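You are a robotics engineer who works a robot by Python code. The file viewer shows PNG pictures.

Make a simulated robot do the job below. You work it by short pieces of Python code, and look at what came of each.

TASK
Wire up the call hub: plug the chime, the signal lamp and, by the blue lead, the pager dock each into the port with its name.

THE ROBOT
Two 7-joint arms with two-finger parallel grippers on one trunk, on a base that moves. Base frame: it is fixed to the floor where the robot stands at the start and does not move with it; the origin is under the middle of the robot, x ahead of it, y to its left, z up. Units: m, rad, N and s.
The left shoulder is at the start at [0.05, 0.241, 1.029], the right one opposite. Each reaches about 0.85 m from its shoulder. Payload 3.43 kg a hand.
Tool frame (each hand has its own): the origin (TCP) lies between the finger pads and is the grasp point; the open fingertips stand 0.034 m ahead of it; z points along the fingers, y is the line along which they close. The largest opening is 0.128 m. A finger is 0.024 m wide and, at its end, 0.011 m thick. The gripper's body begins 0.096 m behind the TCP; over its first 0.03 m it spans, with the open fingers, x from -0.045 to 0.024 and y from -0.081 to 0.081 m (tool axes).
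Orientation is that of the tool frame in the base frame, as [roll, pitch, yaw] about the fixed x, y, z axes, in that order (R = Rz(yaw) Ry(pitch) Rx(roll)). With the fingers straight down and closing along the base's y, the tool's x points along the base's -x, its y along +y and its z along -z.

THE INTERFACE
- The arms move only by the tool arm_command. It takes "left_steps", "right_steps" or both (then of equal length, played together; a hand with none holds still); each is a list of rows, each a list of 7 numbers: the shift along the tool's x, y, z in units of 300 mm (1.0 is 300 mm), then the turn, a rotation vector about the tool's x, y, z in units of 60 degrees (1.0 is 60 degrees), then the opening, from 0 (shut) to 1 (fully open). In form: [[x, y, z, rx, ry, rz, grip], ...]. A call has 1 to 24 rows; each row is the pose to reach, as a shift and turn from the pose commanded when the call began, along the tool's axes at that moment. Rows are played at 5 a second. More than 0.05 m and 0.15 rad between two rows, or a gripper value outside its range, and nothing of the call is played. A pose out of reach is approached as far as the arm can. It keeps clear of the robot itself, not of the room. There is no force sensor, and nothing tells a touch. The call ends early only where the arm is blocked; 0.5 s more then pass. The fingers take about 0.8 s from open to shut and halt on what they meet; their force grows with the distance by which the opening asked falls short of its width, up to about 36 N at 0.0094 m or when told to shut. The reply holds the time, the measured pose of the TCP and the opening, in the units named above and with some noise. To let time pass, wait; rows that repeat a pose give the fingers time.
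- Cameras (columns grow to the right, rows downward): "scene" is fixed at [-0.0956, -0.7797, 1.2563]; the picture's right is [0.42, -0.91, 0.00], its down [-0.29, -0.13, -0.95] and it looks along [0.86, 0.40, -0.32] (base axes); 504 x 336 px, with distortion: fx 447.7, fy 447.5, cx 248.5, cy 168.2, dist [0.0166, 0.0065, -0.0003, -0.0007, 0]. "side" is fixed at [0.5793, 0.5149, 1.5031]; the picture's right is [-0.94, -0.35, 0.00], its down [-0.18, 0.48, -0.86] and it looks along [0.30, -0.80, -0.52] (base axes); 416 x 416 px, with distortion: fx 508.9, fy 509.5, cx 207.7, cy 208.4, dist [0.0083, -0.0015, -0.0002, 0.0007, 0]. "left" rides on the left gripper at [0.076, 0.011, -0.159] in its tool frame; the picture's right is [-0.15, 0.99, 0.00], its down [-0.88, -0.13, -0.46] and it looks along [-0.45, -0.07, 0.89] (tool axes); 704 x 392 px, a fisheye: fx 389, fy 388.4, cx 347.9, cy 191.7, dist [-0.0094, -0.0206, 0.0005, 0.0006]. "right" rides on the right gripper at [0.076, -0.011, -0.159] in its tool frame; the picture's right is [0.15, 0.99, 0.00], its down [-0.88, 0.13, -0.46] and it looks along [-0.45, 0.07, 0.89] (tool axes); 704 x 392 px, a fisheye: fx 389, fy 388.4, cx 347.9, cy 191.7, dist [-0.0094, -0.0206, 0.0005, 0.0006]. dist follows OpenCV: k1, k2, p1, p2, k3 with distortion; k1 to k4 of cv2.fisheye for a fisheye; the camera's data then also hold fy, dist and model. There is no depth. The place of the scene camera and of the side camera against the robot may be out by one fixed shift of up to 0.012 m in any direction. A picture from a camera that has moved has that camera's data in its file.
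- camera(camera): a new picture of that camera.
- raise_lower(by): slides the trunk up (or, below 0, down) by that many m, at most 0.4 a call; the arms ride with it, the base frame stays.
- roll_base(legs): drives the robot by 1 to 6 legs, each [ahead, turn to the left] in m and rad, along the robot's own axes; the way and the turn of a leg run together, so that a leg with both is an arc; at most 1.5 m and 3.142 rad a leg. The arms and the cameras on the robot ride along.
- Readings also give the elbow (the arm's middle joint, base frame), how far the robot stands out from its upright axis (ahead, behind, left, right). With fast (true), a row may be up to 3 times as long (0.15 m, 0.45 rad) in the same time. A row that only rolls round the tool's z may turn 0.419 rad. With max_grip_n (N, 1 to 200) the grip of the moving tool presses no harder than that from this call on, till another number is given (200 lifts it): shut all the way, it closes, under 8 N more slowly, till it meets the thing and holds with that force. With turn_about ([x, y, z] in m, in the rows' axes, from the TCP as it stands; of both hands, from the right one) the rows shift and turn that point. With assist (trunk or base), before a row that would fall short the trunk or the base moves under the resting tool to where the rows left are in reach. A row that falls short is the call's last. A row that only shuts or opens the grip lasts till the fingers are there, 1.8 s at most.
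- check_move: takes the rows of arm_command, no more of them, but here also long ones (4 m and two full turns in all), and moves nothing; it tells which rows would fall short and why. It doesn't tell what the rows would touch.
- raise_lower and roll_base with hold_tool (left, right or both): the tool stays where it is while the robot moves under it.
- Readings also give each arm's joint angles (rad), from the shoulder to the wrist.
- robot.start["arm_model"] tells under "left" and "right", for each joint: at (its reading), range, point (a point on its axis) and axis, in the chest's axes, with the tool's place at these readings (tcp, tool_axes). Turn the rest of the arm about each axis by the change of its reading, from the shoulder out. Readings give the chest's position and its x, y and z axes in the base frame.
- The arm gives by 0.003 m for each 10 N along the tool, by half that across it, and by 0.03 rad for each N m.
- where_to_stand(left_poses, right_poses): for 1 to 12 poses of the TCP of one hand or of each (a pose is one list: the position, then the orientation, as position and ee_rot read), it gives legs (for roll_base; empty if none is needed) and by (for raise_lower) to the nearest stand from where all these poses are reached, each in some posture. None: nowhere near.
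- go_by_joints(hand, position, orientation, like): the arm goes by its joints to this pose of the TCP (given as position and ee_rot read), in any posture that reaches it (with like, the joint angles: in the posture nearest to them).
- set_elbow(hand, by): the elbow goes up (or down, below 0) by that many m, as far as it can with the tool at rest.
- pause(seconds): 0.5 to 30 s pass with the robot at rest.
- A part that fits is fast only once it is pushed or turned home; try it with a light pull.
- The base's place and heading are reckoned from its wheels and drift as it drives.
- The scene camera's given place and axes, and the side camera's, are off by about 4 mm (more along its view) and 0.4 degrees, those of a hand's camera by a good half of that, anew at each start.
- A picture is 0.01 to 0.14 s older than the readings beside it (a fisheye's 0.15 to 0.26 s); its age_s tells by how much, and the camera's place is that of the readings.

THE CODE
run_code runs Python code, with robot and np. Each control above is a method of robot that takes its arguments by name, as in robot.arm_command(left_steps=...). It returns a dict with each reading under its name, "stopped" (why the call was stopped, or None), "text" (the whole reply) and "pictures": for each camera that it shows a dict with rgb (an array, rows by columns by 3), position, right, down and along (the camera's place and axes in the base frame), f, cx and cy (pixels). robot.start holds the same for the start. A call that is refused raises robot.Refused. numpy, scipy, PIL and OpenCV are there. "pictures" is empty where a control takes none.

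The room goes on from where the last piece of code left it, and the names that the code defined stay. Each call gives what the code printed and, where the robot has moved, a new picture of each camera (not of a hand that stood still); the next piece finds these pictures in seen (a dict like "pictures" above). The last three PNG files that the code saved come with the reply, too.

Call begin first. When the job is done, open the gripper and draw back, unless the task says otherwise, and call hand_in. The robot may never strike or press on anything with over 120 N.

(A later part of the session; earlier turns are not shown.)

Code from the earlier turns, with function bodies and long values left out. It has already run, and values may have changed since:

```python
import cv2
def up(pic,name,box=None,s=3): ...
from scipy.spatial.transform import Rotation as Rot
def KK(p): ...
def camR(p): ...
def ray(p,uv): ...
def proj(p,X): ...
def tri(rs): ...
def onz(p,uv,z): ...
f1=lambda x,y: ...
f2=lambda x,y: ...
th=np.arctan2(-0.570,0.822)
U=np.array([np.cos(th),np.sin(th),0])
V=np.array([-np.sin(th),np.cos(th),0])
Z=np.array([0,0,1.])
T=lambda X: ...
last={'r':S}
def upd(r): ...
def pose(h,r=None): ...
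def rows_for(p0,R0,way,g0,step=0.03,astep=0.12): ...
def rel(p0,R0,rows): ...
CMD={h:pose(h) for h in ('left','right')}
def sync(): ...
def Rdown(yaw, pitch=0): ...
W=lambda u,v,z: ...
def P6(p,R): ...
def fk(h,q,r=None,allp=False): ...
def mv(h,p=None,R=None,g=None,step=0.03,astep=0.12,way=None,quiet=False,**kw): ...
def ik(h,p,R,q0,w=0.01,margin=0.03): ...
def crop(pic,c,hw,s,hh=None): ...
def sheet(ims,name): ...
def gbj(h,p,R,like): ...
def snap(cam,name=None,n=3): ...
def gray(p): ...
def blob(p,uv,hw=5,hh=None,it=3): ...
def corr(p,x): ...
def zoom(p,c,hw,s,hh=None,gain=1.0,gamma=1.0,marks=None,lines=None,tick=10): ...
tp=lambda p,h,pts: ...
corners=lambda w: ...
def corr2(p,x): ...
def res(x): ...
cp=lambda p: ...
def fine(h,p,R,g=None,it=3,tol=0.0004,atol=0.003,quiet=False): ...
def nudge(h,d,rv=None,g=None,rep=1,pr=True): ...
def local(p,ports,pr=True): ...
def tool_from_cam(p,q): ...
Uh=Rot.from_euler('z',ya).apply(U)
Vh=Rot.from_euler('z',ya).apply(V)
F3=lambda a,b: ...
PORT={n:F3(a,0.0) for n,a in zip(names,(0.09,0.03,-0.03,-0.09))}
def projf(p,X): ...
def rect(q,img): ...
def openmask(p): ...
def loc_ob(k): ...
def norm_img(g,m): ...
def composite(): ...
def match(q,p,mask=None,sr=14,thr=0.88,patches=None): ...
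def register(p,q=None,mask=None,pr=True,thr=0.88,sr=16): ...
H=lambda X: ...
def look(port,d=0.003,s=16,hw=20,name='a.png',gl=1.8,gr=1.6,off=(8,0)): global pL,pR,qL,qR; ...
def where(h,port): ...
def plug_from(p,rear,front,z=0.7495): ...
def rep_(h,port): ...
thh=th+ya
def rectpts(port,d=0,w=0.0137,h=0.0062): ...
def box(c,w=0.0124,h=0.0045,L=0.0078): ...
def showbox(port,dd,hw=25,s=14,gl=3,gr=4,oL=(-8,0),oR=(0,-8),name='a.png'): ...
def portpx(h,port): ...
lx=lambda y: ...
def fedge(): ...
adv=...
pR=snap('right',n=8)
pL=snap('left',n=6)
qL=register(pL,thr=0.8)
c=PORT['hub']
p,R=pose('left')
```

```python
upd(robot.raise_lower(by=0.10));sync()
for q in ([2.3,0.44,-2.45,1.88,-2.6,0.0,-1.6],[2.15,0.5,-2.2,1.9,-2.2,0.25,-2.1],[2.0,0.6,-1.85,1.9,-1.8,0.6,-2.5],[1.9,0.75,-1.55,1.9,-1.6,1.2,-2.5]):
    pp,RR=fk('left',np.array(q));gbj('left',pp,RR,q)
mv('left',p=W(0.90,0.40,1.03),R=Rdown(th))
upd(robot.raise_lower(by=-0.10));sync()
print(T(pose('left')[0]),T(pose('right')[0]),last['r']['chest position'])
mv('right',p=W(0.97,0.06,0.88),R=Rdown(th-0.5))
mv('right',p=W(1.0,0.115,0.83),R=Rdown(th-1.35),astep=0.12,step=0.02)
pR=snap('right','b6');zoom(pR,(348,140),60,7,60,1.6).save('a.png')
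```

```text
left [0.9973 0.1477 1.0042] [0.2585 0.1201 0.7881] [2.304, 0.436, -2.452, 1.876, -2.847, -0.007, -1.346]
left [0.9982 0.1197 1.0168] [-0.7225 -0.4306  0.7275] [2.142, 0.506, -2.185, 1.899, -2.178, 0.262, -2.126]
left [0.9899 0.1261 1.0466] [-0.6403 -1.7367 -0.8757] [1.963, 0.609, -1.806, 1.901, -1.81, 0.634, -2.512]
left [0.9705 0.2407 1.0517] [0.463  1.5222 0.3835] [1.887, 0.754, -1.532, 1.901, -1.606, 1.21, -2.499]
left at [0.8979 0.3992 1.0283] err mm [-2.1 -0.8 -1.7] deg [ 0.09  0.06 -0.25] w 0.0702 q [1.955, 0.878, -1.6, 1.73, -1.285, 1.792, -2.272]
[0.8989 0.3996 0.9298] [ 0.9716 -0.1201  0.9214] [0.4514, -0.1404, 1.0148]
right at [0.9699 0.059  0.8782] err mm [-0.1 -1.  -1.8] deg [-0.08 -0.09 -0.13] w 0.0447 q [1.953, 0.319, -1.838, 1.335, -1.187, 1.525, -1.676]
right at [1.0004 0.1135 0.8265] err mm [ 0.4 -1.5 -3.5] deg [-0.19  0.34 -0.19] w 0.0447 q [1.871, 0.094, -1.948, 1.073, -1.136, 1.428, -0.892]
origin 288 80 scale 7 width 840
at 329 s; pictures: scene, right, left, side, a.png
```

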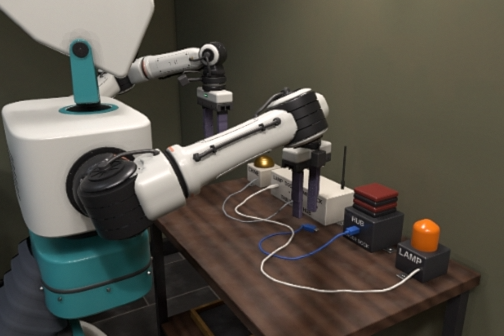

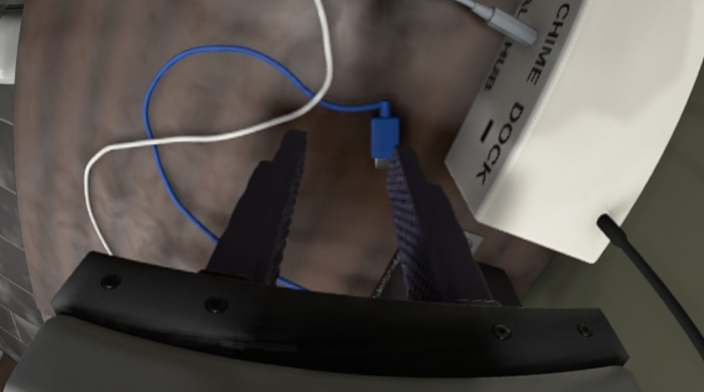

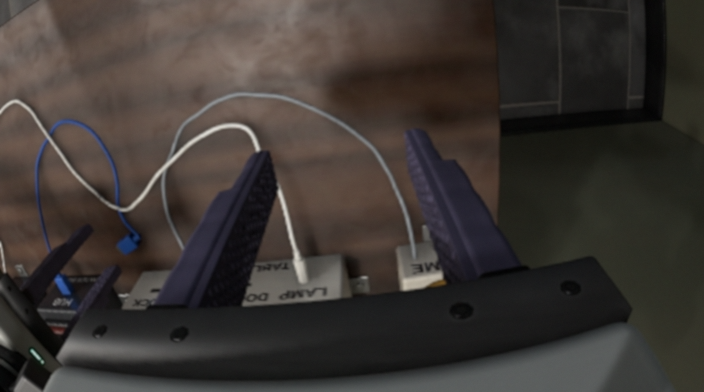

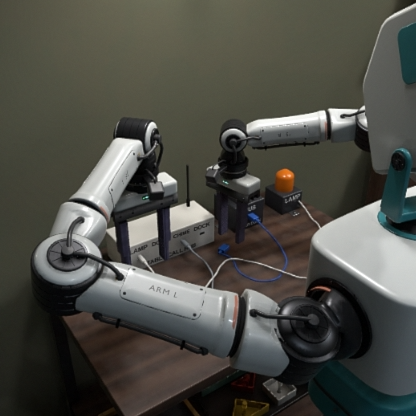

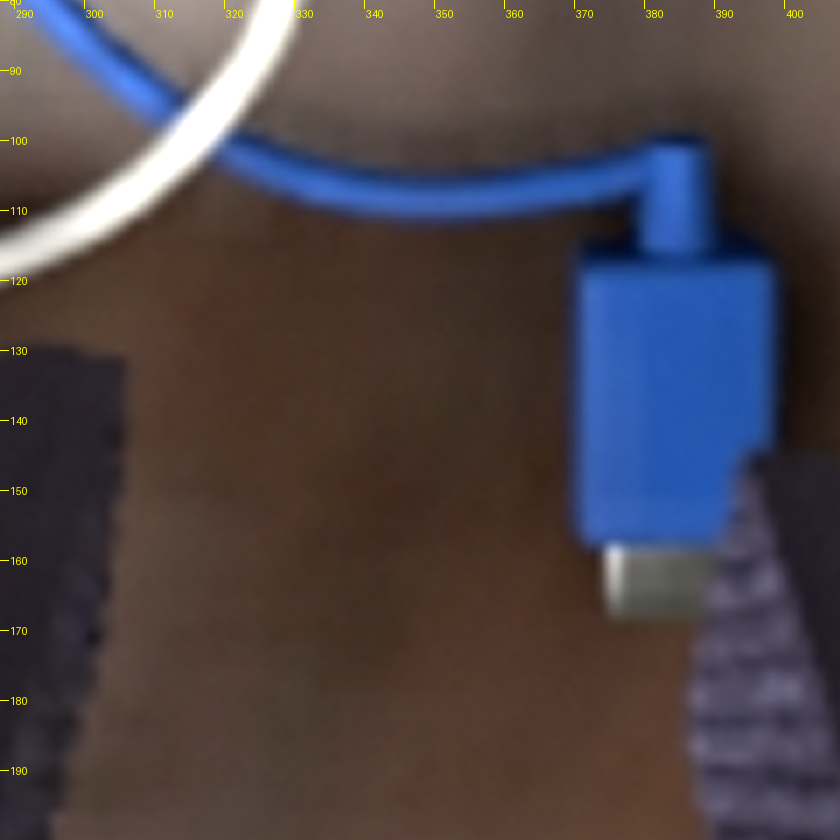

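```python
f,d,yaw=plug_from(pR,[(370.6,117.7),(399,117.7)],[(370.4,158),(397.6,158)])
PIT=0.2
g=f-d*0.023;print(T(g))
mv('right',p=[g[0],g[1],0.83],R=Rdown(yaw,PIT),g=0.25,step=0.012)
mv('right',p=[g[0],g[1],0.792],step=0.010)
pR=snap('right','b7');zoom(pR,(348,165),50,8,50,1.6).save('a.png')
```

```text
rear [1.0159 0.1303 0.7495] front [1.0261 0.1049 0.7495] len 0.0273951880623261 wid 0.017848868098654085 0.01780383203119367 yaw rel -68.14439386554186
[1.0176 0.1262 0.7495]
right at [1.0147 0.1271 0.8285] err mm [-2.8  0.9 -1.5] deg [0.03 0.23 0.08] w 0.0316 q [1.868, -0.091, -2.002, 0.901, -1.222, 1.518, -1.044]
right at [1.0205 0.1262 0.7906] err mm [ 2.9 -0.  -1.4] deg [ 0.23  0.19 -0.24] w 0.0316 q [1.801, -0.096, -2.028, 0.897, -1.255, 1.461, -1.031]
origin 298 115 scale 8 width 800
at 332 s; pictures: scene, right, side, a.png
```

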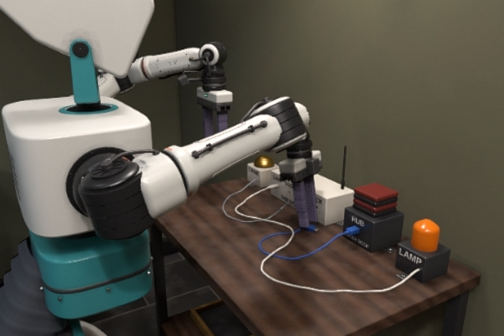

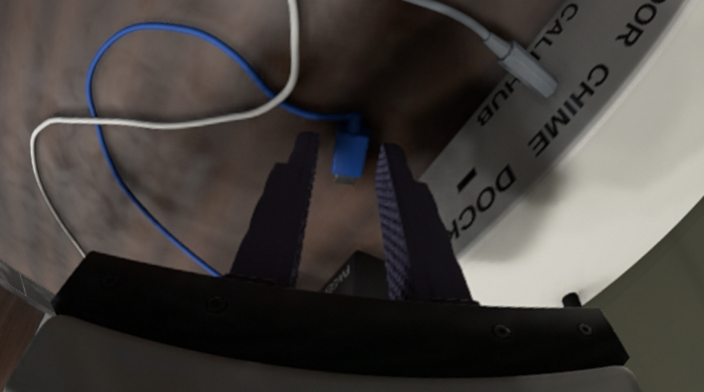

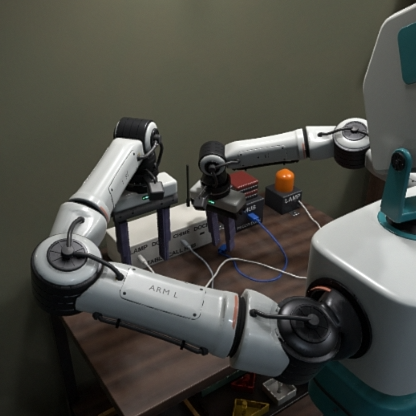

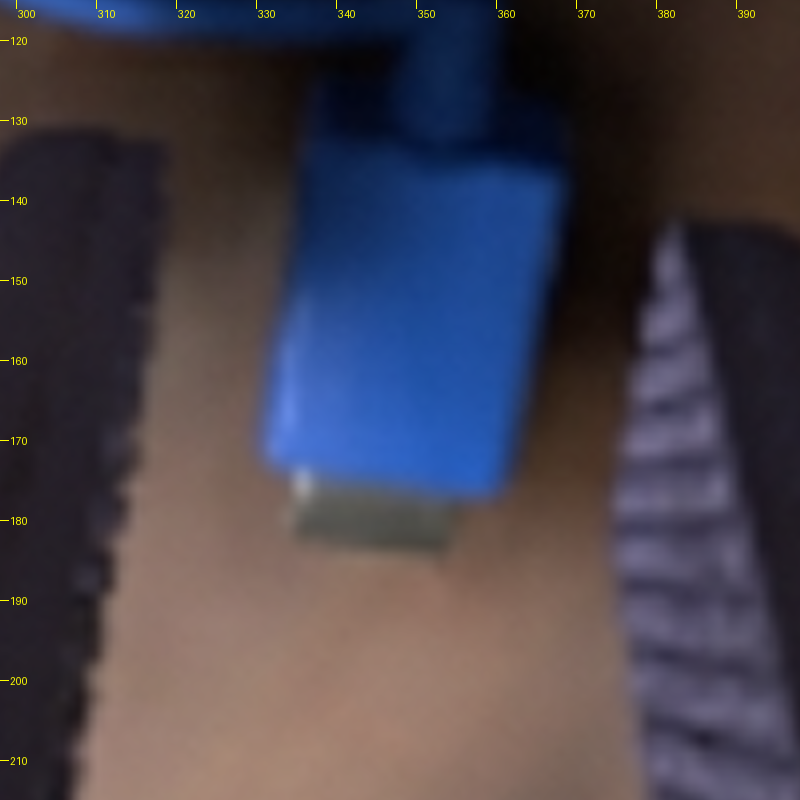

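```python
f,d,yaw2=plug_from(pR,[(336.5,132.5),(369,136)],[(330.5,173.5),(361,177.7)])
pm,Rm=pose('right');e=(f-d*0.023)-pm;e[2]=0;print(T(e))
nudge('right',(e@U*0.7,e@V*0.7,-0.008))
nudge('right',(0,0,-0.0068))
pR=snap('right','b8');zoom(pR,(348,165),50,8,50,1.6).save('a.png')
```

```text
rear [1.017  0.1311 0.7495] front [1.0273 0.1056 0.7495] len 0.027471049825689535 wid 0.01731825645347732 0.017555221941575418 yaw rel -67.95306571500933
[-0.0016  0.0005  0.    ]
right meas [1017.3  126.1  783.1] cmd-meas [-0.9  0.5  0.9] rot [ -6.64  -9.83 -68.14] w 0.0316 chest 1.0143
right meas [1016.7  125.8  775.9] cmd-meas [-0.3  0.7  1.3] rot [ -6.75  -9.76 -68.15] w 0.0316 chest 1.0143
origin 298 115 scale 8 width 800
at 334 s; pictures: scene, right, side, a.png
```

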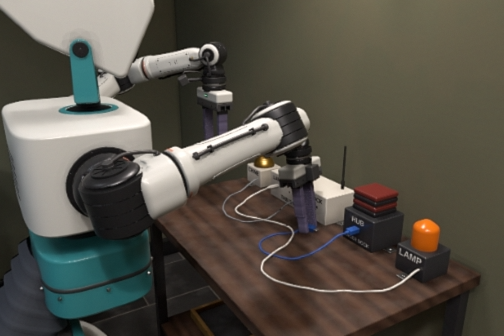

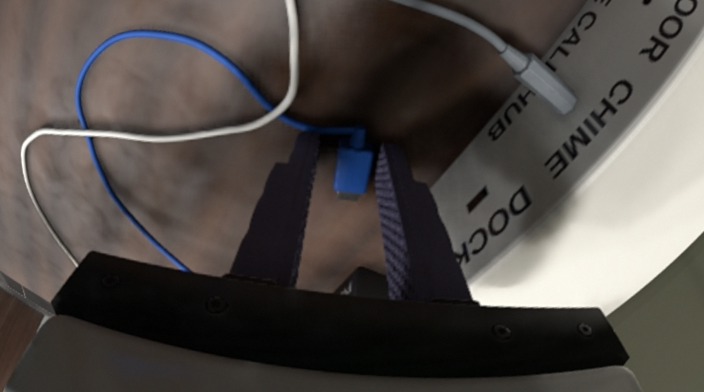

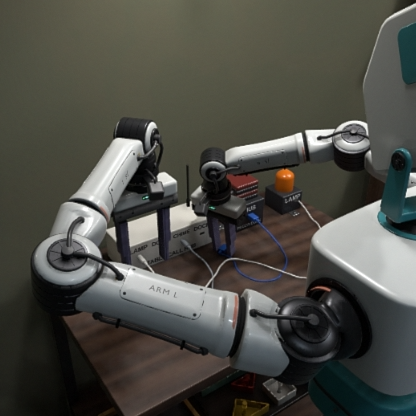

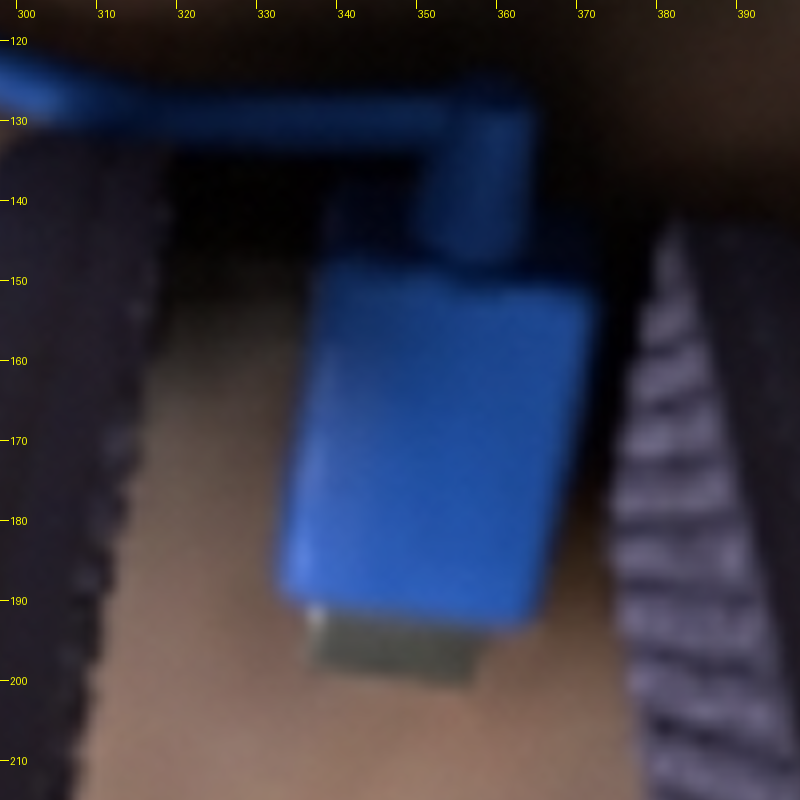

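```python
y_=CMD['right'][1][:,1]*0.0026
nudge('right',(y_@U,y_@V,0),rep=2)
nudge('right',(0,0,0),g=0.17,rep=3);nudge('right',(0,0,0),g=0,rep=5)
mv('right',p=CMD['right'][0]+W(-0.005,0,0.03),step=0.01)
mv('right',p=W(1.005,0.135,0.811),R=Rdown(thh,PIT),step=0.012,astep=0.08)
mv('right',p=PORT['dock']-Uh*(0.023+0.008+0.011)+Z*0.0312,step=0.01)
for y in (-0.8,-0.9,-0.95):
    q,e,ea=ik('left',W(0.99,0.27,0.84),Rdown(th+y,0.95),np.array(last['r']['left_joint angles']));print(q,e,ea)
pR=snap('right','b9',n=6);qR=register(pR);zoom(pR,(345,185),35,11,42,1.6,marks=proj(qR,rectpts('dock'))).save('a.png')
```

```text
right meas [1020.   126.   774.6] cmd-meas [-1.2  1.5  2.6] rot [ -6.75  -9.76 -68.15] w 0.0316 chest 1.0143
right meas [1020.   126.1  774.6] cmd-meas [-1.1  1.4  2.6] rot [ -6.75  -9.76 -68.15] w 0.0217 chest 1.0143
right meas [1020.   126.   774.6] cmd-meas [-1.2  1.5  2.6] rot [ -6.75  -9.76 -68.15] w 0.0169 chest 1.0143
right at [1.0145 0.1269 0.8063] err mm [ 0.7 -0.6 -0.9] deg [ 0.34  0.23 -0.24] w 0.0169 q [1.855, -0.093, -2.049, 0.925, -1.201, 1.466, -1.026]
right at [1.0043 0.1341 0.8089] err mm [-0.7 -0.9 -2.1] deg [-0.03  0.17 -0.02] w 0.0169 q [1.866, 0.12, -1.925, 1.278, -1.374, 1.274, -2.021]
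right at [1.0269 0.1531 0.8095] err mm [-1.2  0.9 -1.9] deg [-0.09  0.11 -0.03] w 0.0169 q [1.827, 0.023, -1.913, 1.091, -1.358, 1.302, -2.101]
[ 1.5362  1.0484 -1.6392  2.0169 -1.8836  0.5608 -2.8279] 4.732712947529514e-06 6.042612799490261e-05
[ 2.0789  0.9154 -2.3245  1.9804 -1.5752  0.1993 -2.972 ] 0.002009576792288345 0.02556296976066975
[ 2.1312  0.8795 -2.4049  1.9859 -1.5726  0.1363 -2.972 ] 0.004917650034006752 0.0625978498922145
right n 25 corr [-1.3  0.2  0.6 -4.7  2.4  0.7] med res [0.06 0.07] max [0.18 0.23]
origin 310 143 scale 11 width 770
at 343 s; pictures: scene, right, side, a.png
```

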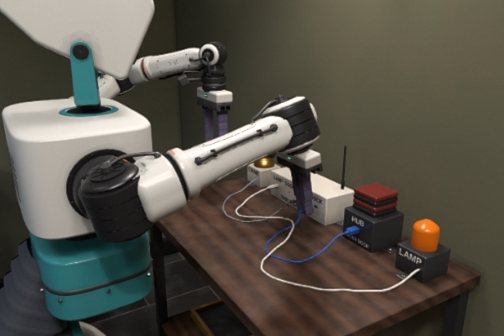

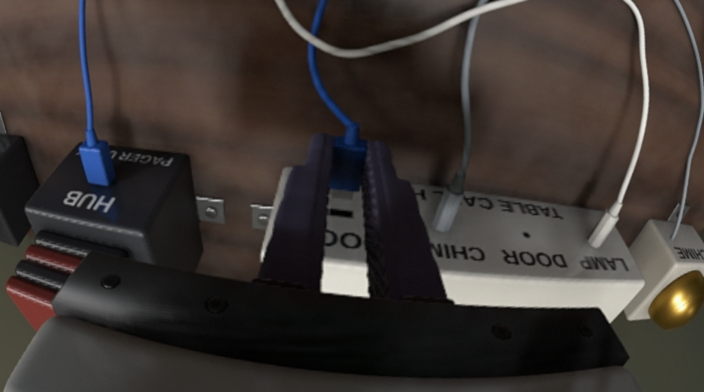

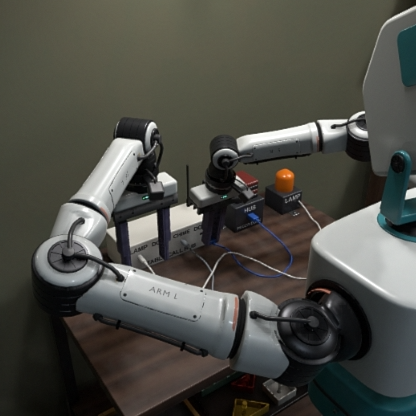

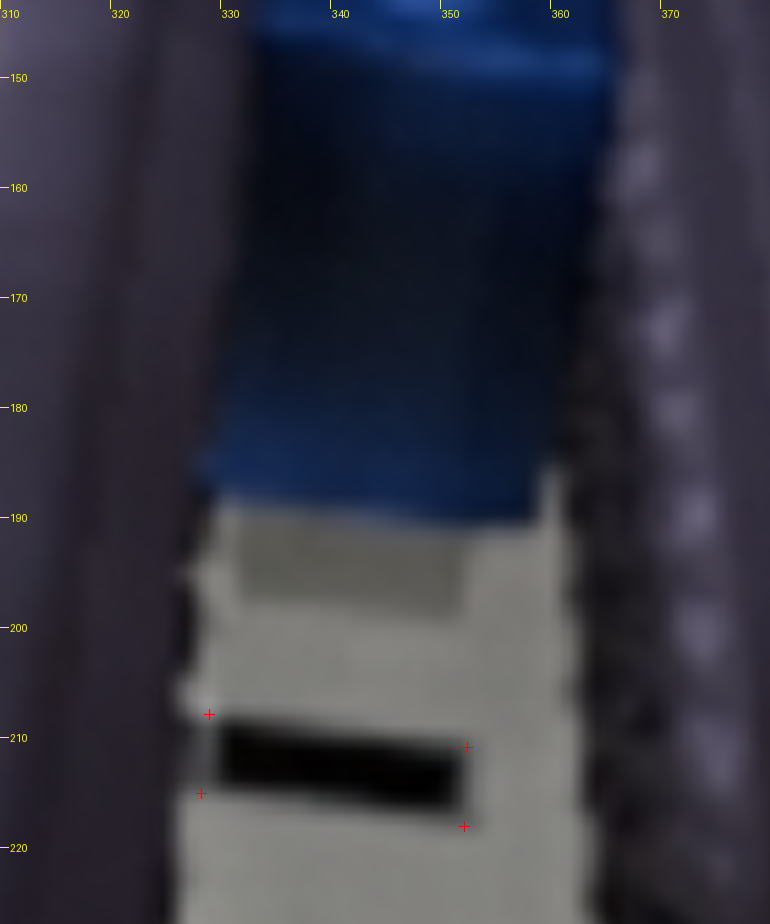

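```python
mv('left',p=W(0.98,0.36,0.90),R=Rdown(th-0.5,0.7),g=0.05)
q,e,ea=ik('left',W(1.03,0.33,0.85),Rdown(th-0.68,0.95),np.array(last['r']['left_joint angles']));print(q,e,ea)
mv('left',p=W(1.03,0.33,0.85),R=Rdown(th-0.68,0.95),step=0.02)
pL=snap('left',n=8);pR=snap('right',n=8);qL=register(pL,thr=0.85);qR=register(pR)
showbox('dock',(-0.011,0.0,0.0),gl=1.8,gr=1.6,oR=(0,-10))
```

```text
left at [0.9787 0.3575 0.8987] err mm [-1.3 -2.5 -1.3] deg [-0.01  0.13  0.04] w 0.0071 q [1.745, 1.119, -1.559, 2.03, -1.726, 1.054, -2.663]
[ 1.5237  1.0946 -1.6057  1.8964 -1.7951  0.5657 -2.9213] 2.471283974074678e-06 2.7793002938880706e-05
left at [1.0288 0.3271 0.8521] err mm [-1.2 -2.9  2.1] deg [ 0.2  -0.16  0.28] w 0.0071 q [1.517, 1.094, -1.593, 1.911, -1.826, 0.578, -2.889]
left n 19 corr [-2.1 -0.1 -2.2 -0.7  4.   0.8] med res [0.04 0.09] max [0.48 0.39]
right n 22 corr [-1.3  0.2  0.5 -4.8  2.4  0.8] med res [0.05 0.06] max [0.14 0.23]
origin 189 130 scale 14 width 700
origin 316 181 scale 14 width 700
at 348 s; pictures: scene, left, side, a.png
```

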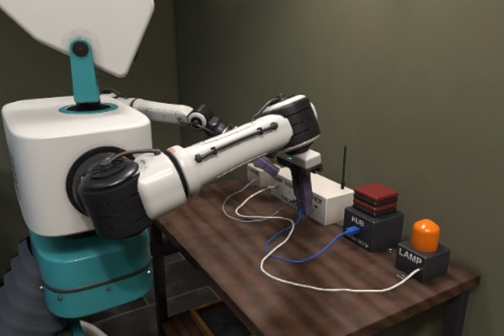

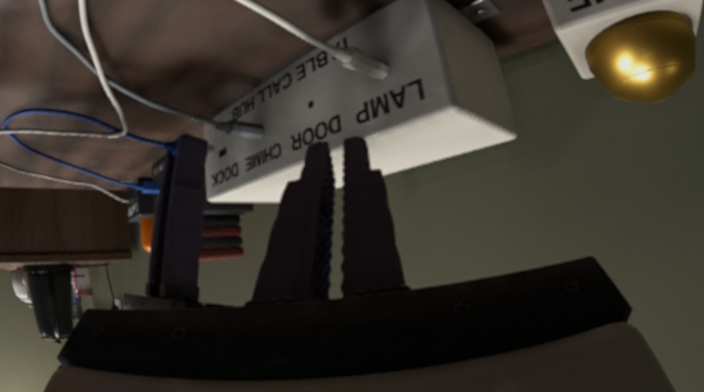

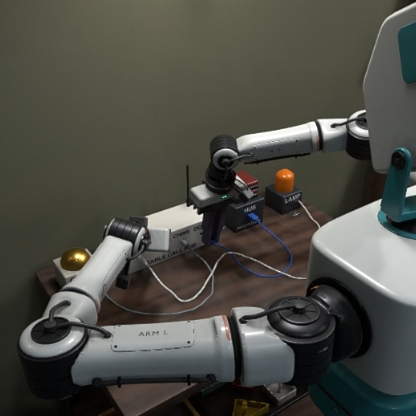

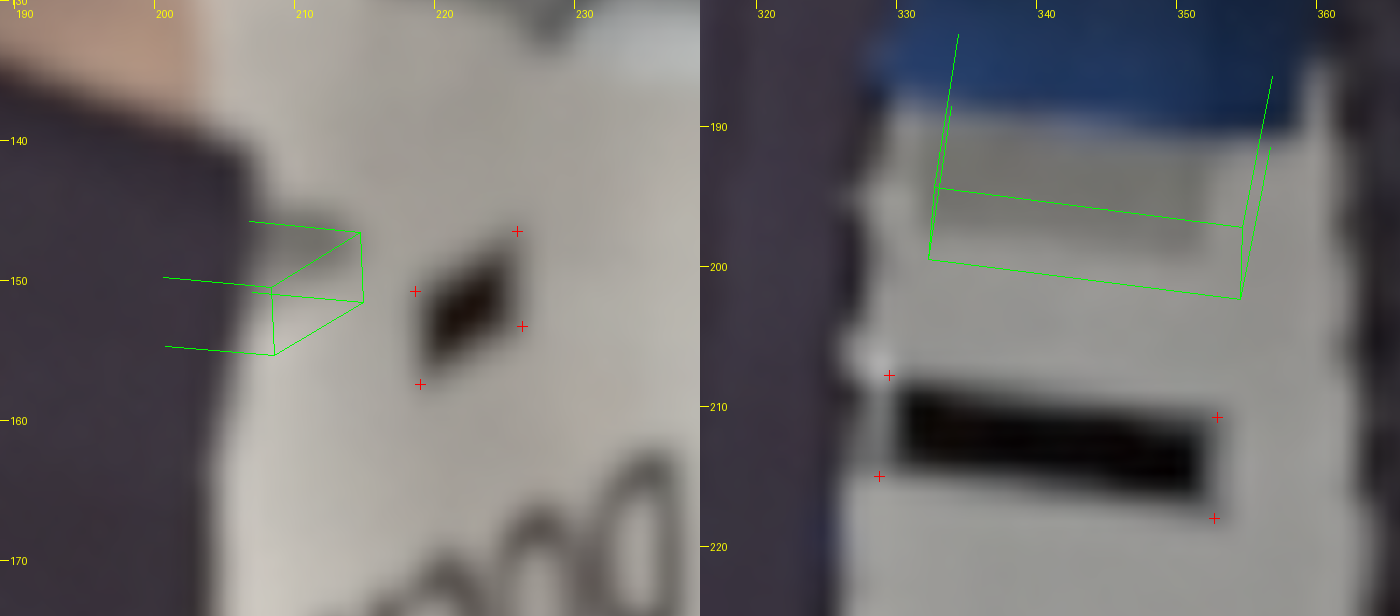

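```python
X,e=tri([ray(qL,(214.2,150.6)),ray(qR,(351.7,199.7))]);print(H(X-PORT['dock'])*1000,e*1000)
X2=onz(qR,(331.2,197.2),X[2]);print(H(X2-PORT['dock'])*1000)
dd=H((X+X2)/2-PORT['dock'])-np.array([0,0,0.0021]);print(dd*1000)
nudge('right',(-0.004-dd[0],-dd[1],-dd[2]),rep=2)
pL=snap('left',n=8);pR=snap('right',n=8);qL=register(pL,thr=0.85);qR=register(pR)
def box(c,w=0.0117,h=0.0042,L=0.0078):
    P=lambda d,a,b:c-Uh*d+Vh*a*w/2+Z*b*h/2
    return [[P(0,-1,-1),P(0,1,-1),P(0,1,1),P(0,-1,1),P(0,-1,-1)]]+[[P(0,a,b),P(L,a,b)] for a in(-1,1) for b in(-1,1)]
print(proj(qR,PORT['dock']))
showbox('dock',(-0.004,0.0,0.0),gl=1.8,gr=1.8,oR=(0,-6))
```

```text
[-11.0775   4.563    0.7302] [0.2605 0.2605]
[-11.3077  -6.9376   0.7302]
[-11.1926  -1.1873  -1.3698]
right meas [1036.4  153.6  809.9] cmd-meas [-1.2 -0.1  2.9] rot [ -0.   -11.46  -0.36] w 0.0169 chest 1.0161
left n 18 corr [-1.8 -0.3 -2.2 -1.3  3.   0.4] med res [0.05 0.1 ] max [0.5  0.32]
right n 24 corr [-1.1 -0.2  1.8 -3.2  3.4  1.5] med res [0.06 0.05] max [0.21 0.29]
[[343.2183 201.138 ]]
origin 189 130 scale 14 width 700
origin 318 173 scale 14 width 700
at 349 s; pictures: scene, right, side, a.png
```

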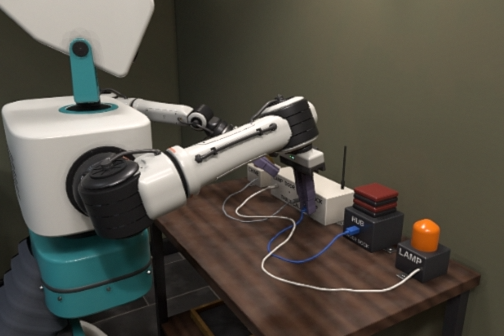

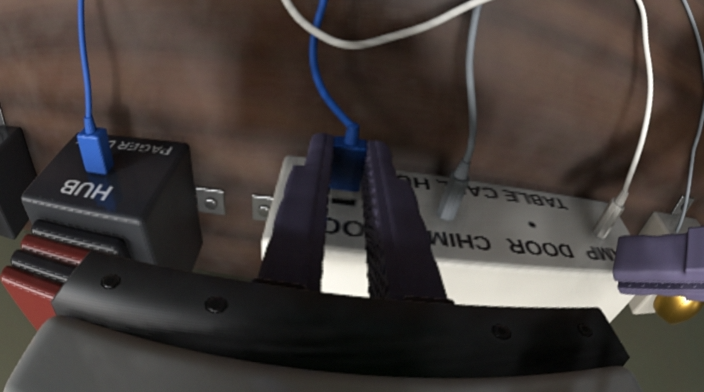

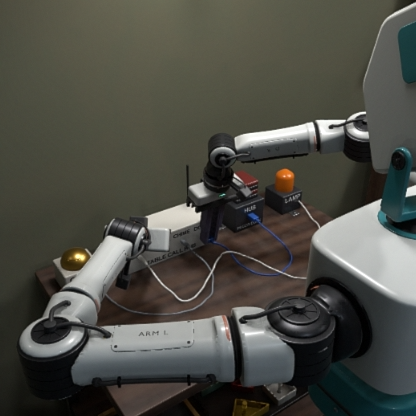

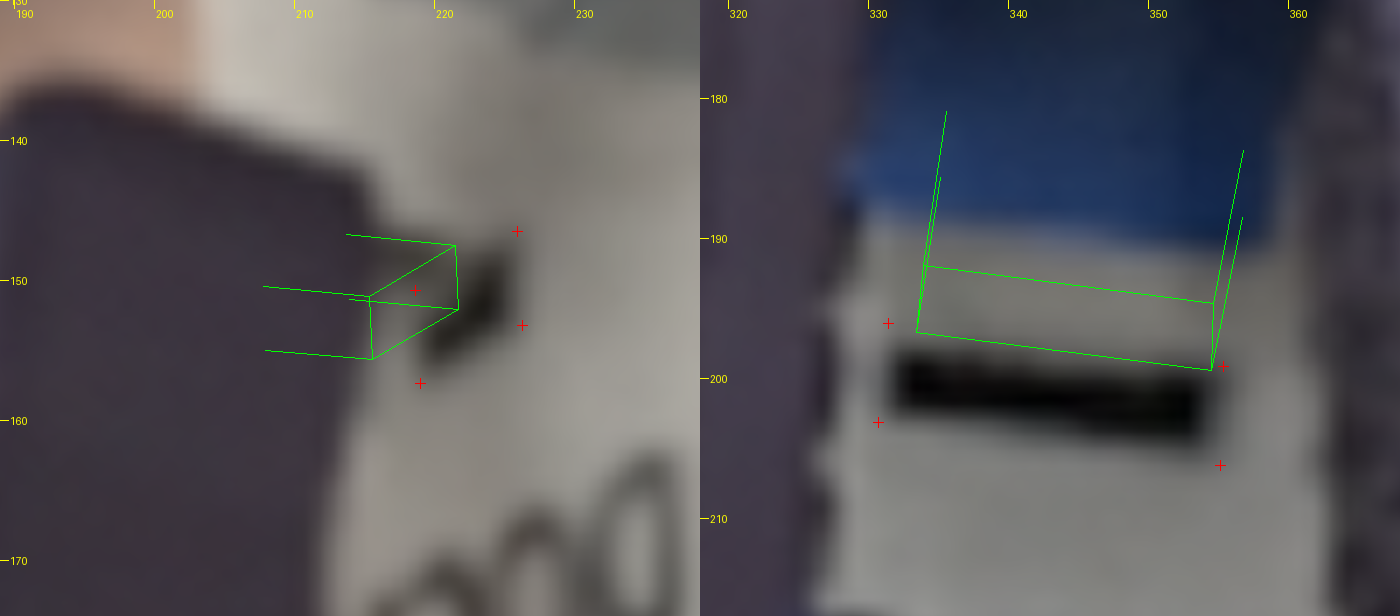

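```python
refL=gray(pL);refc=np.array([222.5,151.7])
def shell_off():
    global pL,pR,qL,qR
    pL=snap('left',n=4);pR=snap('right',n=3);qL=register(pL,thr=0.85,pr=False);qR=register(pR,pr=False)
    t=refL[138:147,206:219];g=gray(pL)[130:155,194:235]
    S_=8;tu=cv2.resize(t,None,fx=S_,fy=S_,interpolation=cv2.INTER_CUBIC);gu=cv2.resize(g,None,fx=S_,fy=S_,interpolation=cv2.INTER_CUBIC)
    c=cv2.matchTemplate(gu,tu,cv2.TM_CCOEFF_NORMED);y,x=np.unravel_index(c.argmax(),c.shape);sh=np.array([x/S_-12,y/S_-8])
    X,e=tri([ray(qL,refc+sh),ray(qR,(351.7,199.7))]);dd=H(X-PORT['dock'])-np.array([0,0.00575,0.0021])
    print('   shift',sh,round(float(c.max()),3),'off mm',(dd*1000).round(2),'gap',(e[0]*2000).round(2),'px',proj(qR,PORT['dock'])[0].round(2));return dd
for i in range(4):
    dd=shell_off()
    if abs(dd[1])<0.0003 and abs(dd[2])<0.0003: break
    nudge('right',(0,-0.8*dd[1],-0.8*dd[2]),rep=2)
else: dd=shell_off()
showbox('dock',dd,gl=1.8,gr=1.8,oR=(0,-6))
```

```text
shift [-0.125  0.   ] 0.999 off mm [-2.68 -1.25 -0.99] gap 0.23 px [343.13 201.23]
right meas [1035.7  153.2  811.1] cmd-meas [-0.5  1.3  2.5] rot [ -0.   -11.46  -0.36] w 0.0169 chest 1.0161
   shift [-0.375  1.   ] 0.998 off mm [-3.42 -0.74  0.02] gap 0.52 px [342.15 201.21]
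right meas [1034.4  154.5  810.9] cmd-meas [0.8 0.5 2.7] rot [ -0.13 -11.46  -0.37] w 0.0169 chest 1.0161
   shift [-0.125  0.375] 0.999 off mm [-3.73  0.44 -0.14] gap 0.31 px [339.99 201.34]
right meas [1034.8  154.9  811.6] cmd-meas [ 0.4 -0.2  2.1] rot [ -0.   -11.46  -0.36] w 0.0169 chest 1.0161
   shift [0.75  1.875] 0.998 off mm [-2.8  -0.04  0.96] gap 0.61 px [341.14 199.22]
right meas [1034.9  154.8  810.6] cmd-meas [ 0.3 -0.1  2.3] rot [ -0.   -11.46  -0.36] w 0.0169 chest 1.0161
   shift [-0.125  0.25 ] 0.999 off mm [-3.7   0.39 -0.27] gap 0.37 px [340.07 201.52]
origin 189 130 scale 14 width 700
origin 315 174 scale 14 width 700
at 358 s; pictures: scene, side, a.png
```

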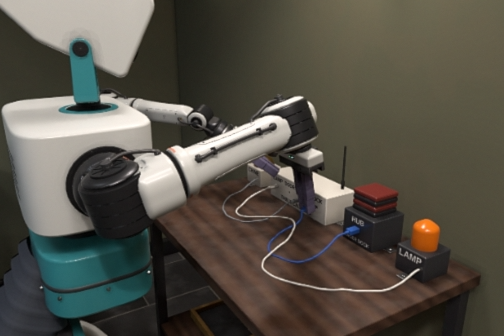

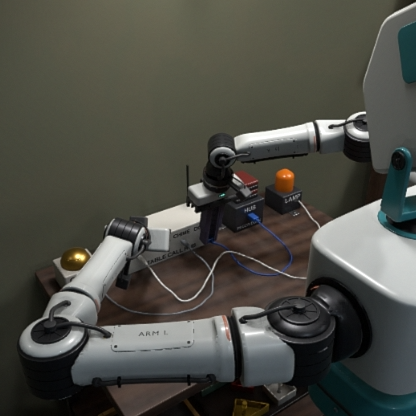

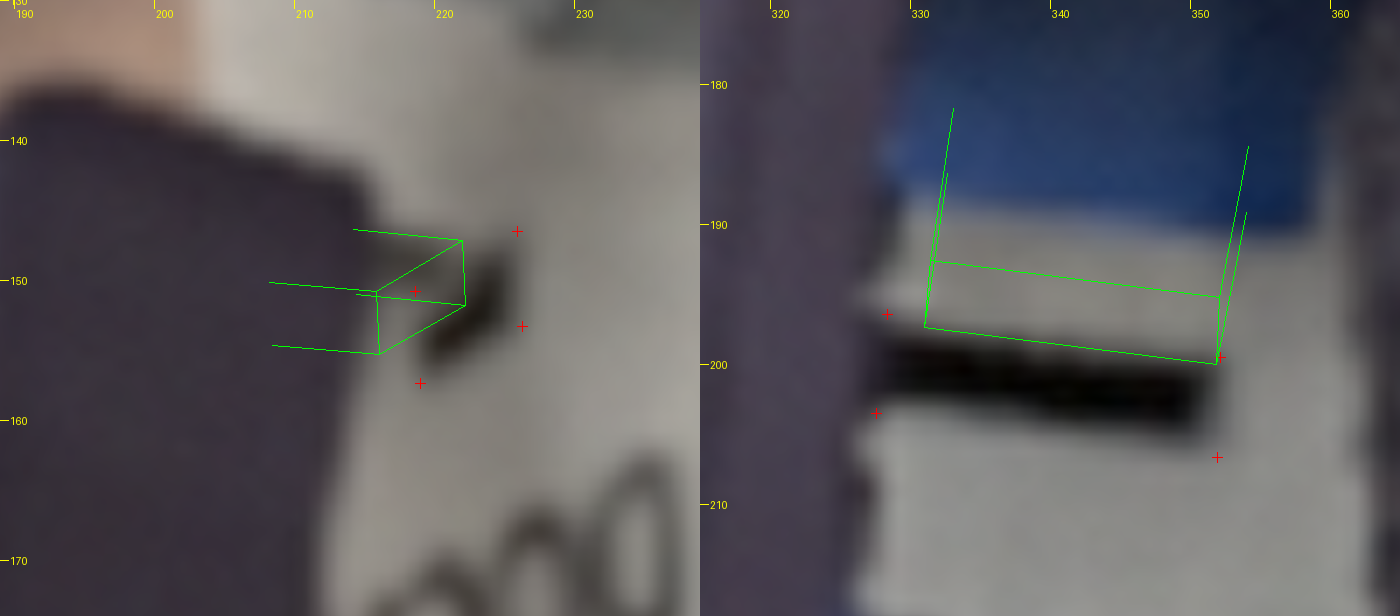

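```python
nudge('right',(0.002,-0.0001,0.0001));dd=shell_off()
for i in range(3):
    if abs(dd[1])<0.0006 and abs(dd[2])<0.0006: break
    nudge('right',(0,-0.5*dd[1],-0.5*dd[2]));dd=shell_off()
u0=CMD['right'][0]@U-dd[0]
for i in range(4):
    nudge('right',(0.0015,0,0),rv=(0,-0.002 if i>1 else 0,0));dd=shell_off();lag=CMD['right'][0]@U-u0-dd[0];print('   lag',round(lag*1000,1))
    if lag>0.0035: break
showbox('dock',dd,gl=1.8,gr=2.2,oR=(0,-2))
```

```text
right meas [1037.5  154.2  810.4] cmd-meas [-0.2  0.5  2.6] rot [ -0.06 -11.46  -0.25] w 0.0169 chest 1.0161
   shift [2.125 0.875] 0.993 off mm [-1.38  0.19  0.09] gap 0.52 px [341.   198.17]
right meas [1038.   154.5  810.8] cmd-meas [0.8 0.1 2.2] rot [  0.   -11.46  -0.3 ] w 0.0169 chest 1.0161
   shift [2.75  1.875] 0.993 off mm [-0.78 -0.18  0.69] gap 0.87 px [341.86 197.09]
   lag 0.9
right meas [1038.7  153.2  811.4] cmd-meas [1.6 1.5 1.6] rot [ -0.   -11.17  -0.36] w 0.0169 chest 1.0161
   shift [4.125 1.875] 0.978 off mm [ 0.6  -0.21  0.6 ] gap 0.84 px [342.23 195.3 ]
   lag 1.0
right meas [1039.8  153.6  809.6] cmd-meas [1.9 1.  3.4] rot [ -0.13 -11.06  -0.37] w 0.0169 chest 1.0161
   shift [4.625 1.625] 0.981 off mm [ 1.09 -0.07  0.55] gap 0.61 px [342.09 194.43]
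   lag 2.0
right meas [1040.8  154.5  810.6] cmd-meas [2.5 0.1 2.4] rot [ -0.13 -10.94  -0.43] w 0.0169 chest 1.0161
   shift [6.25 1.75] 0.966 off mm [2.29 0.22 0.71] gap 0.91 px [341.89 192.81]
   lag 2.3
origin 190 130 scale 14 width 700
origin 317 169 scale 14 width 700
at 366 s; pictures: scene, right, side, a.png
```

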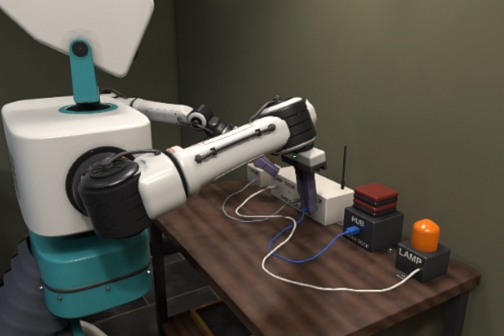

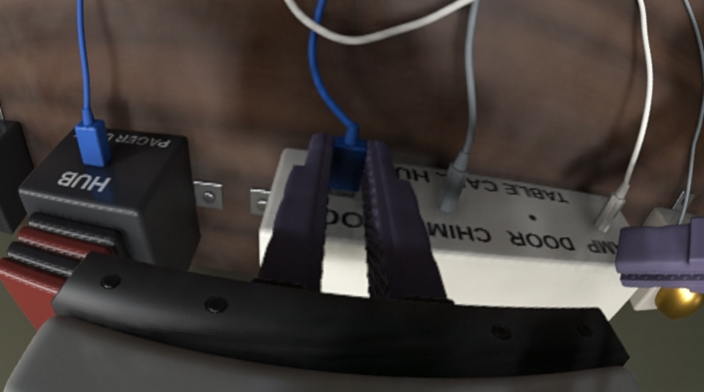

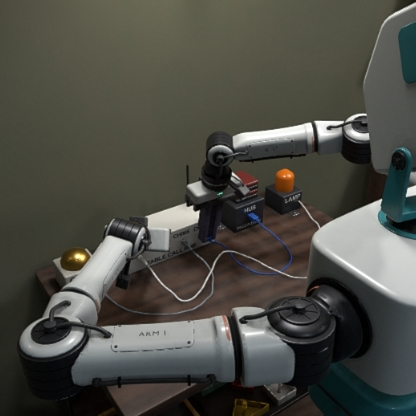

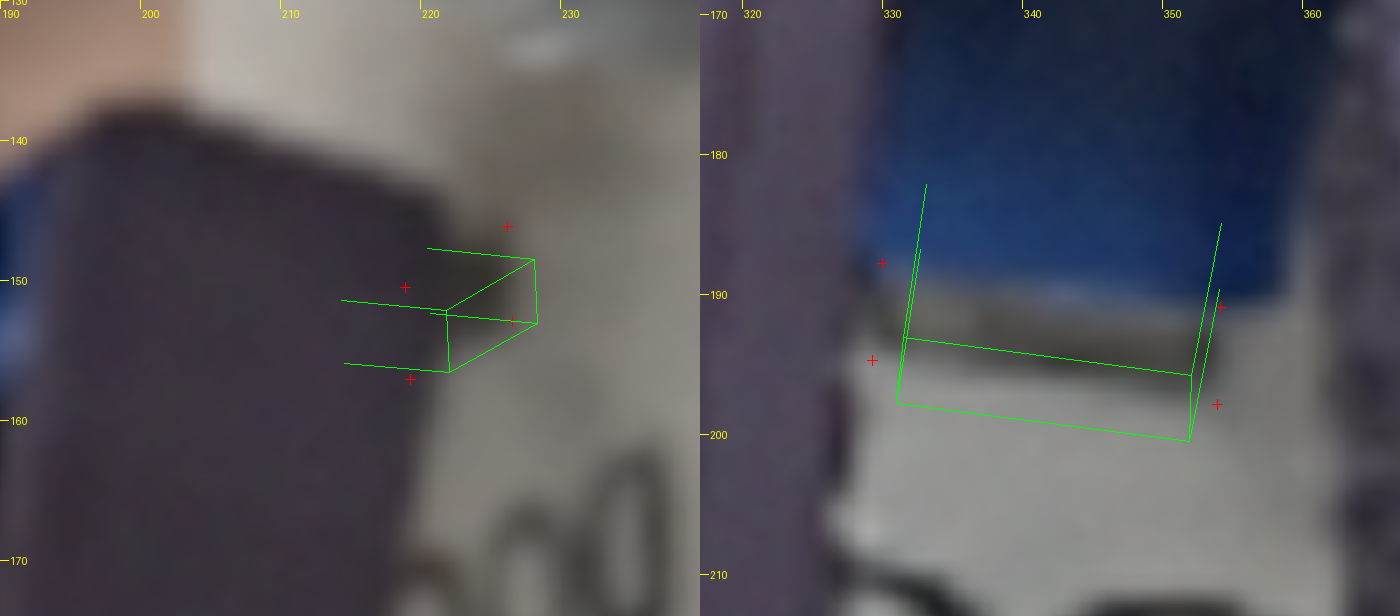

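```python
def rep2():
    c=portpx('right','dock');dep=2.3+(192.81-c[1])/1.37;cm=(CMD['right'][0]@U-u0)*1000;print('    px',c.round(2),'depth',round(dep,1),'cmd',round(cm,1));return dep,cm
for i in range(9):
    nudge('right',(0.0013,0,-0.00008),rv=(0,-0.003 if i<4 else 0,0));dep,cm=rep2()
    if cm-dep>5.6: break
pL=snap('left',n=4);pR=snap('right',n=4);qL=register(pL,thr=0.85);qR=register(pR)
showbox('dock',(dep/1000,0,0),gl=1.8,gr=2.2,oR=(0,-2))
```

```text
right meas [1041.3  153.4  811.4] cmd-meas [3.2 1.2 1.5] rot [ -0.12 -10.94  -0.31] w 0.0169 chest 1.0161
    px [341.89 191.99] depth 2.9 cmd 5.9
right meas [1041.7  153.5  811.2] cmd-meas [4.2 1.1 1.7] rot [ -0.34 -11.29  -0.22] w 0.0169 chest 1.0159
    px [341.95 191.26] depth 3.4 cmd 7.2
right meas [1041.4  154.1  811.7] cmd-meas [5.7 0.5 1.1] rot [ -0.34 -11.29  -0.22] w 0.0169 chest 1.0159
    px [341.97 190.97] depth 3.6 cmd 8.5
right meas [1044.5  154.3  811.1] cmd-meas [3.9 0.3 1.6] rot [ -0.17 -11.46  -0.2 ] w 0.0169 chest 1.0159
    px [342.24 186.35] depth 7.0 cmd 9.8
right meas [1046.5  153.9  811.8] cmd-meas [3.2 0.7 0.8] rot [ -0.06 -11.63  -0.25] w 0.0169 chest 1.0159
    px [342.56 184.83] depth 8.1 cmd 11.1
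right meas [1046.7  153.9  811.8] cmd-meas [4.3 0.8 0.7] rot [ -0.17 -11.52  -0.26] w 0.0169 chest 1.0159
    px [342.55 184.75] depth 8.2 cmd 12.4
right meas [1046.9  154.   812. ] cmd-meas [5.5 0.6 0.5] rot [ -0.22 -11.17  -0.15] w 0.0169 chest 1.0159
    px [342.54 184.66] depth 8.2 cmd 13.7
right meas [1046.9  153.9  812. ] cmd-meas [6.7 0.7 0.4] rot [ -0.16 -11.06  -0.15] w 0.0169 chest 1.0147
    px [342.56 184.63] depth 8.3 cmd 15.0
left n 16 corr [-1.7  0.7 -2.3 -1.3  3.6  1.6] med res [0.04 0.08] max [0.46 0.37]
right n 22 corr [-1.  -0.8  0.6 -2.6  1.5  1.9] med res [0.06 0.07] max [0.17 0.19]
origin 190 129 scale 14 width 700
origin 317 161 scale 14 width 700
at 375 s; pictures: scene, right, side, a.png
```

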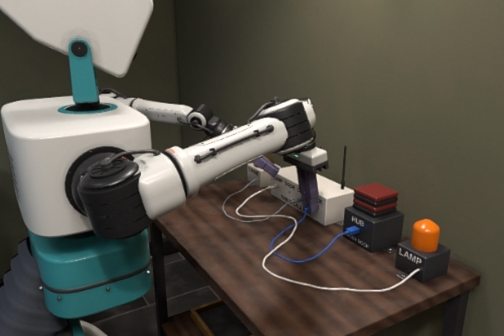

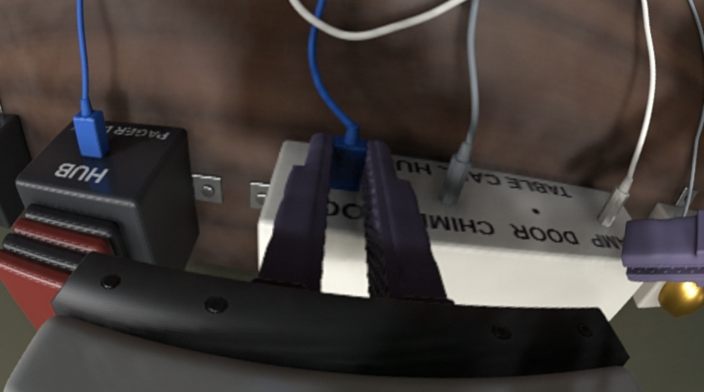

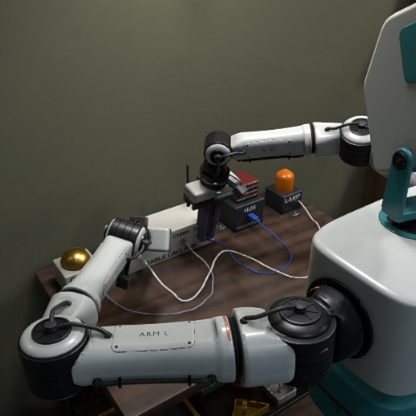

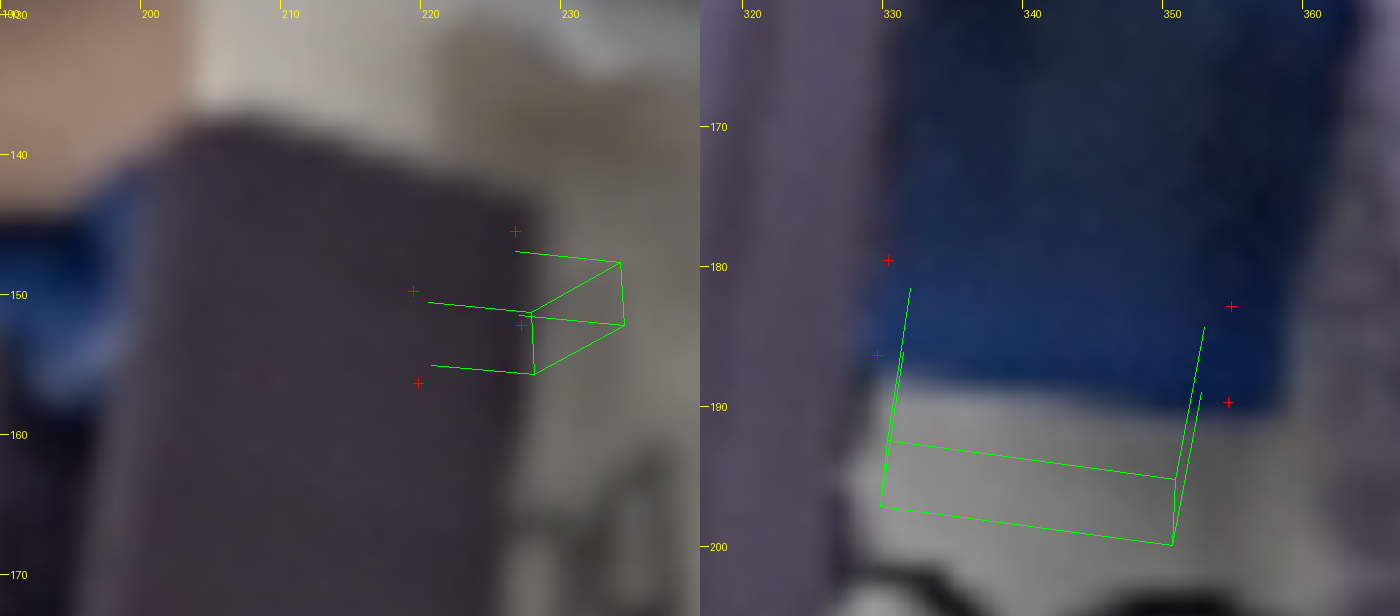

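```python
nudge('right',(-0.006,0,0.0005),rv=(0,0.016,0));rep2()
nudge('right',(-0.0015,0,0));rep2()
nudge('right',(0.0035,0,0));rep2()
nudge('right',(-0.0015,0,0));rep2()
nudge('right',(0,0,0),g=0.26,rep=4)
mv('right',p=CMD['right'][0]+W(-0.010,0,0.05),step=0.01)
mv('right',p=W(0.98,0.06,0.90),step=0.02)
pL=snap('left',n=6);qL=register(pL,thr=0.85)
c=PORT['dock'];zoom(pL,proj(qL,c)[0]+[-10,0],40,12,25,2.0,0.8,lines=[proj(qL,np.array(L)) for L in box(c,0.017,0.0095,0.0275)]).save('a.png')
```

```text
right meas [1047.   153.8  812.1] cmd-meas [0.7 0.8 0.8] rot [ -0.1  -10.94  -0.14] w 0.0169 chest 1.0151
    px [342.61 184.59] depth 8.3 cmd 9.0
right meas [1046.9  153.8  812. ] cmd-meas [-0.8  0.9  0.9] rot [  0.02 -11.06  -0.13] w 0.0169 chest 1.0152
    px [342.6  184.63] depth 8.3 cmd 7.5
right meas [1047.1  153.8  812.2] cmd-meas [2.5 0.8 0.7] rot [ -0.18 -10.66  -0.32] w 0.0169 chest 1.016
    px [342.64 184.59] depth 8.3 cmd 11.0
right meas [1047.1  153.8  812.1] cmd-meas [1.  0.8 0.8] rot [ -0.05 -10.89  -0.13] w 0.0169 chest 1.016
    px [342.63 184.59] depth 8.3 cmd 9.5
right meas [1050.3  154.1  811.2] cmd-meas [-2.1  0.5  1.7] rot [  0.02 -11.4   -0.13] w 0.0338 chest 1.0149
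right at [1.0391 0.1515 0.8637] err mm [ 1.  -3.1  0.8] deg [0.03 0.06 0.05] w 0.0338 q [1.878, -0.002, -1.855, 0.981, -1.321, 1.4, -2.187]
right at [0.9815 0.06   0.9002] err mm [ 1.5 -0.   0.2] deg [ 0.03 -0.06  0.05] w 0.0338 q [2.039, 0.368, -1.874, 1.499, -1.304, 1.389, -2.063]
left n 20 corr [-1.3 -0.3 -2.2  0.   3.4  0.1] med res [0.06 0.1 ] max [0.42 0.47]
origin 172 127 scale 12 width 960
at 385 s; pictures: scene, right, side, a.png
```

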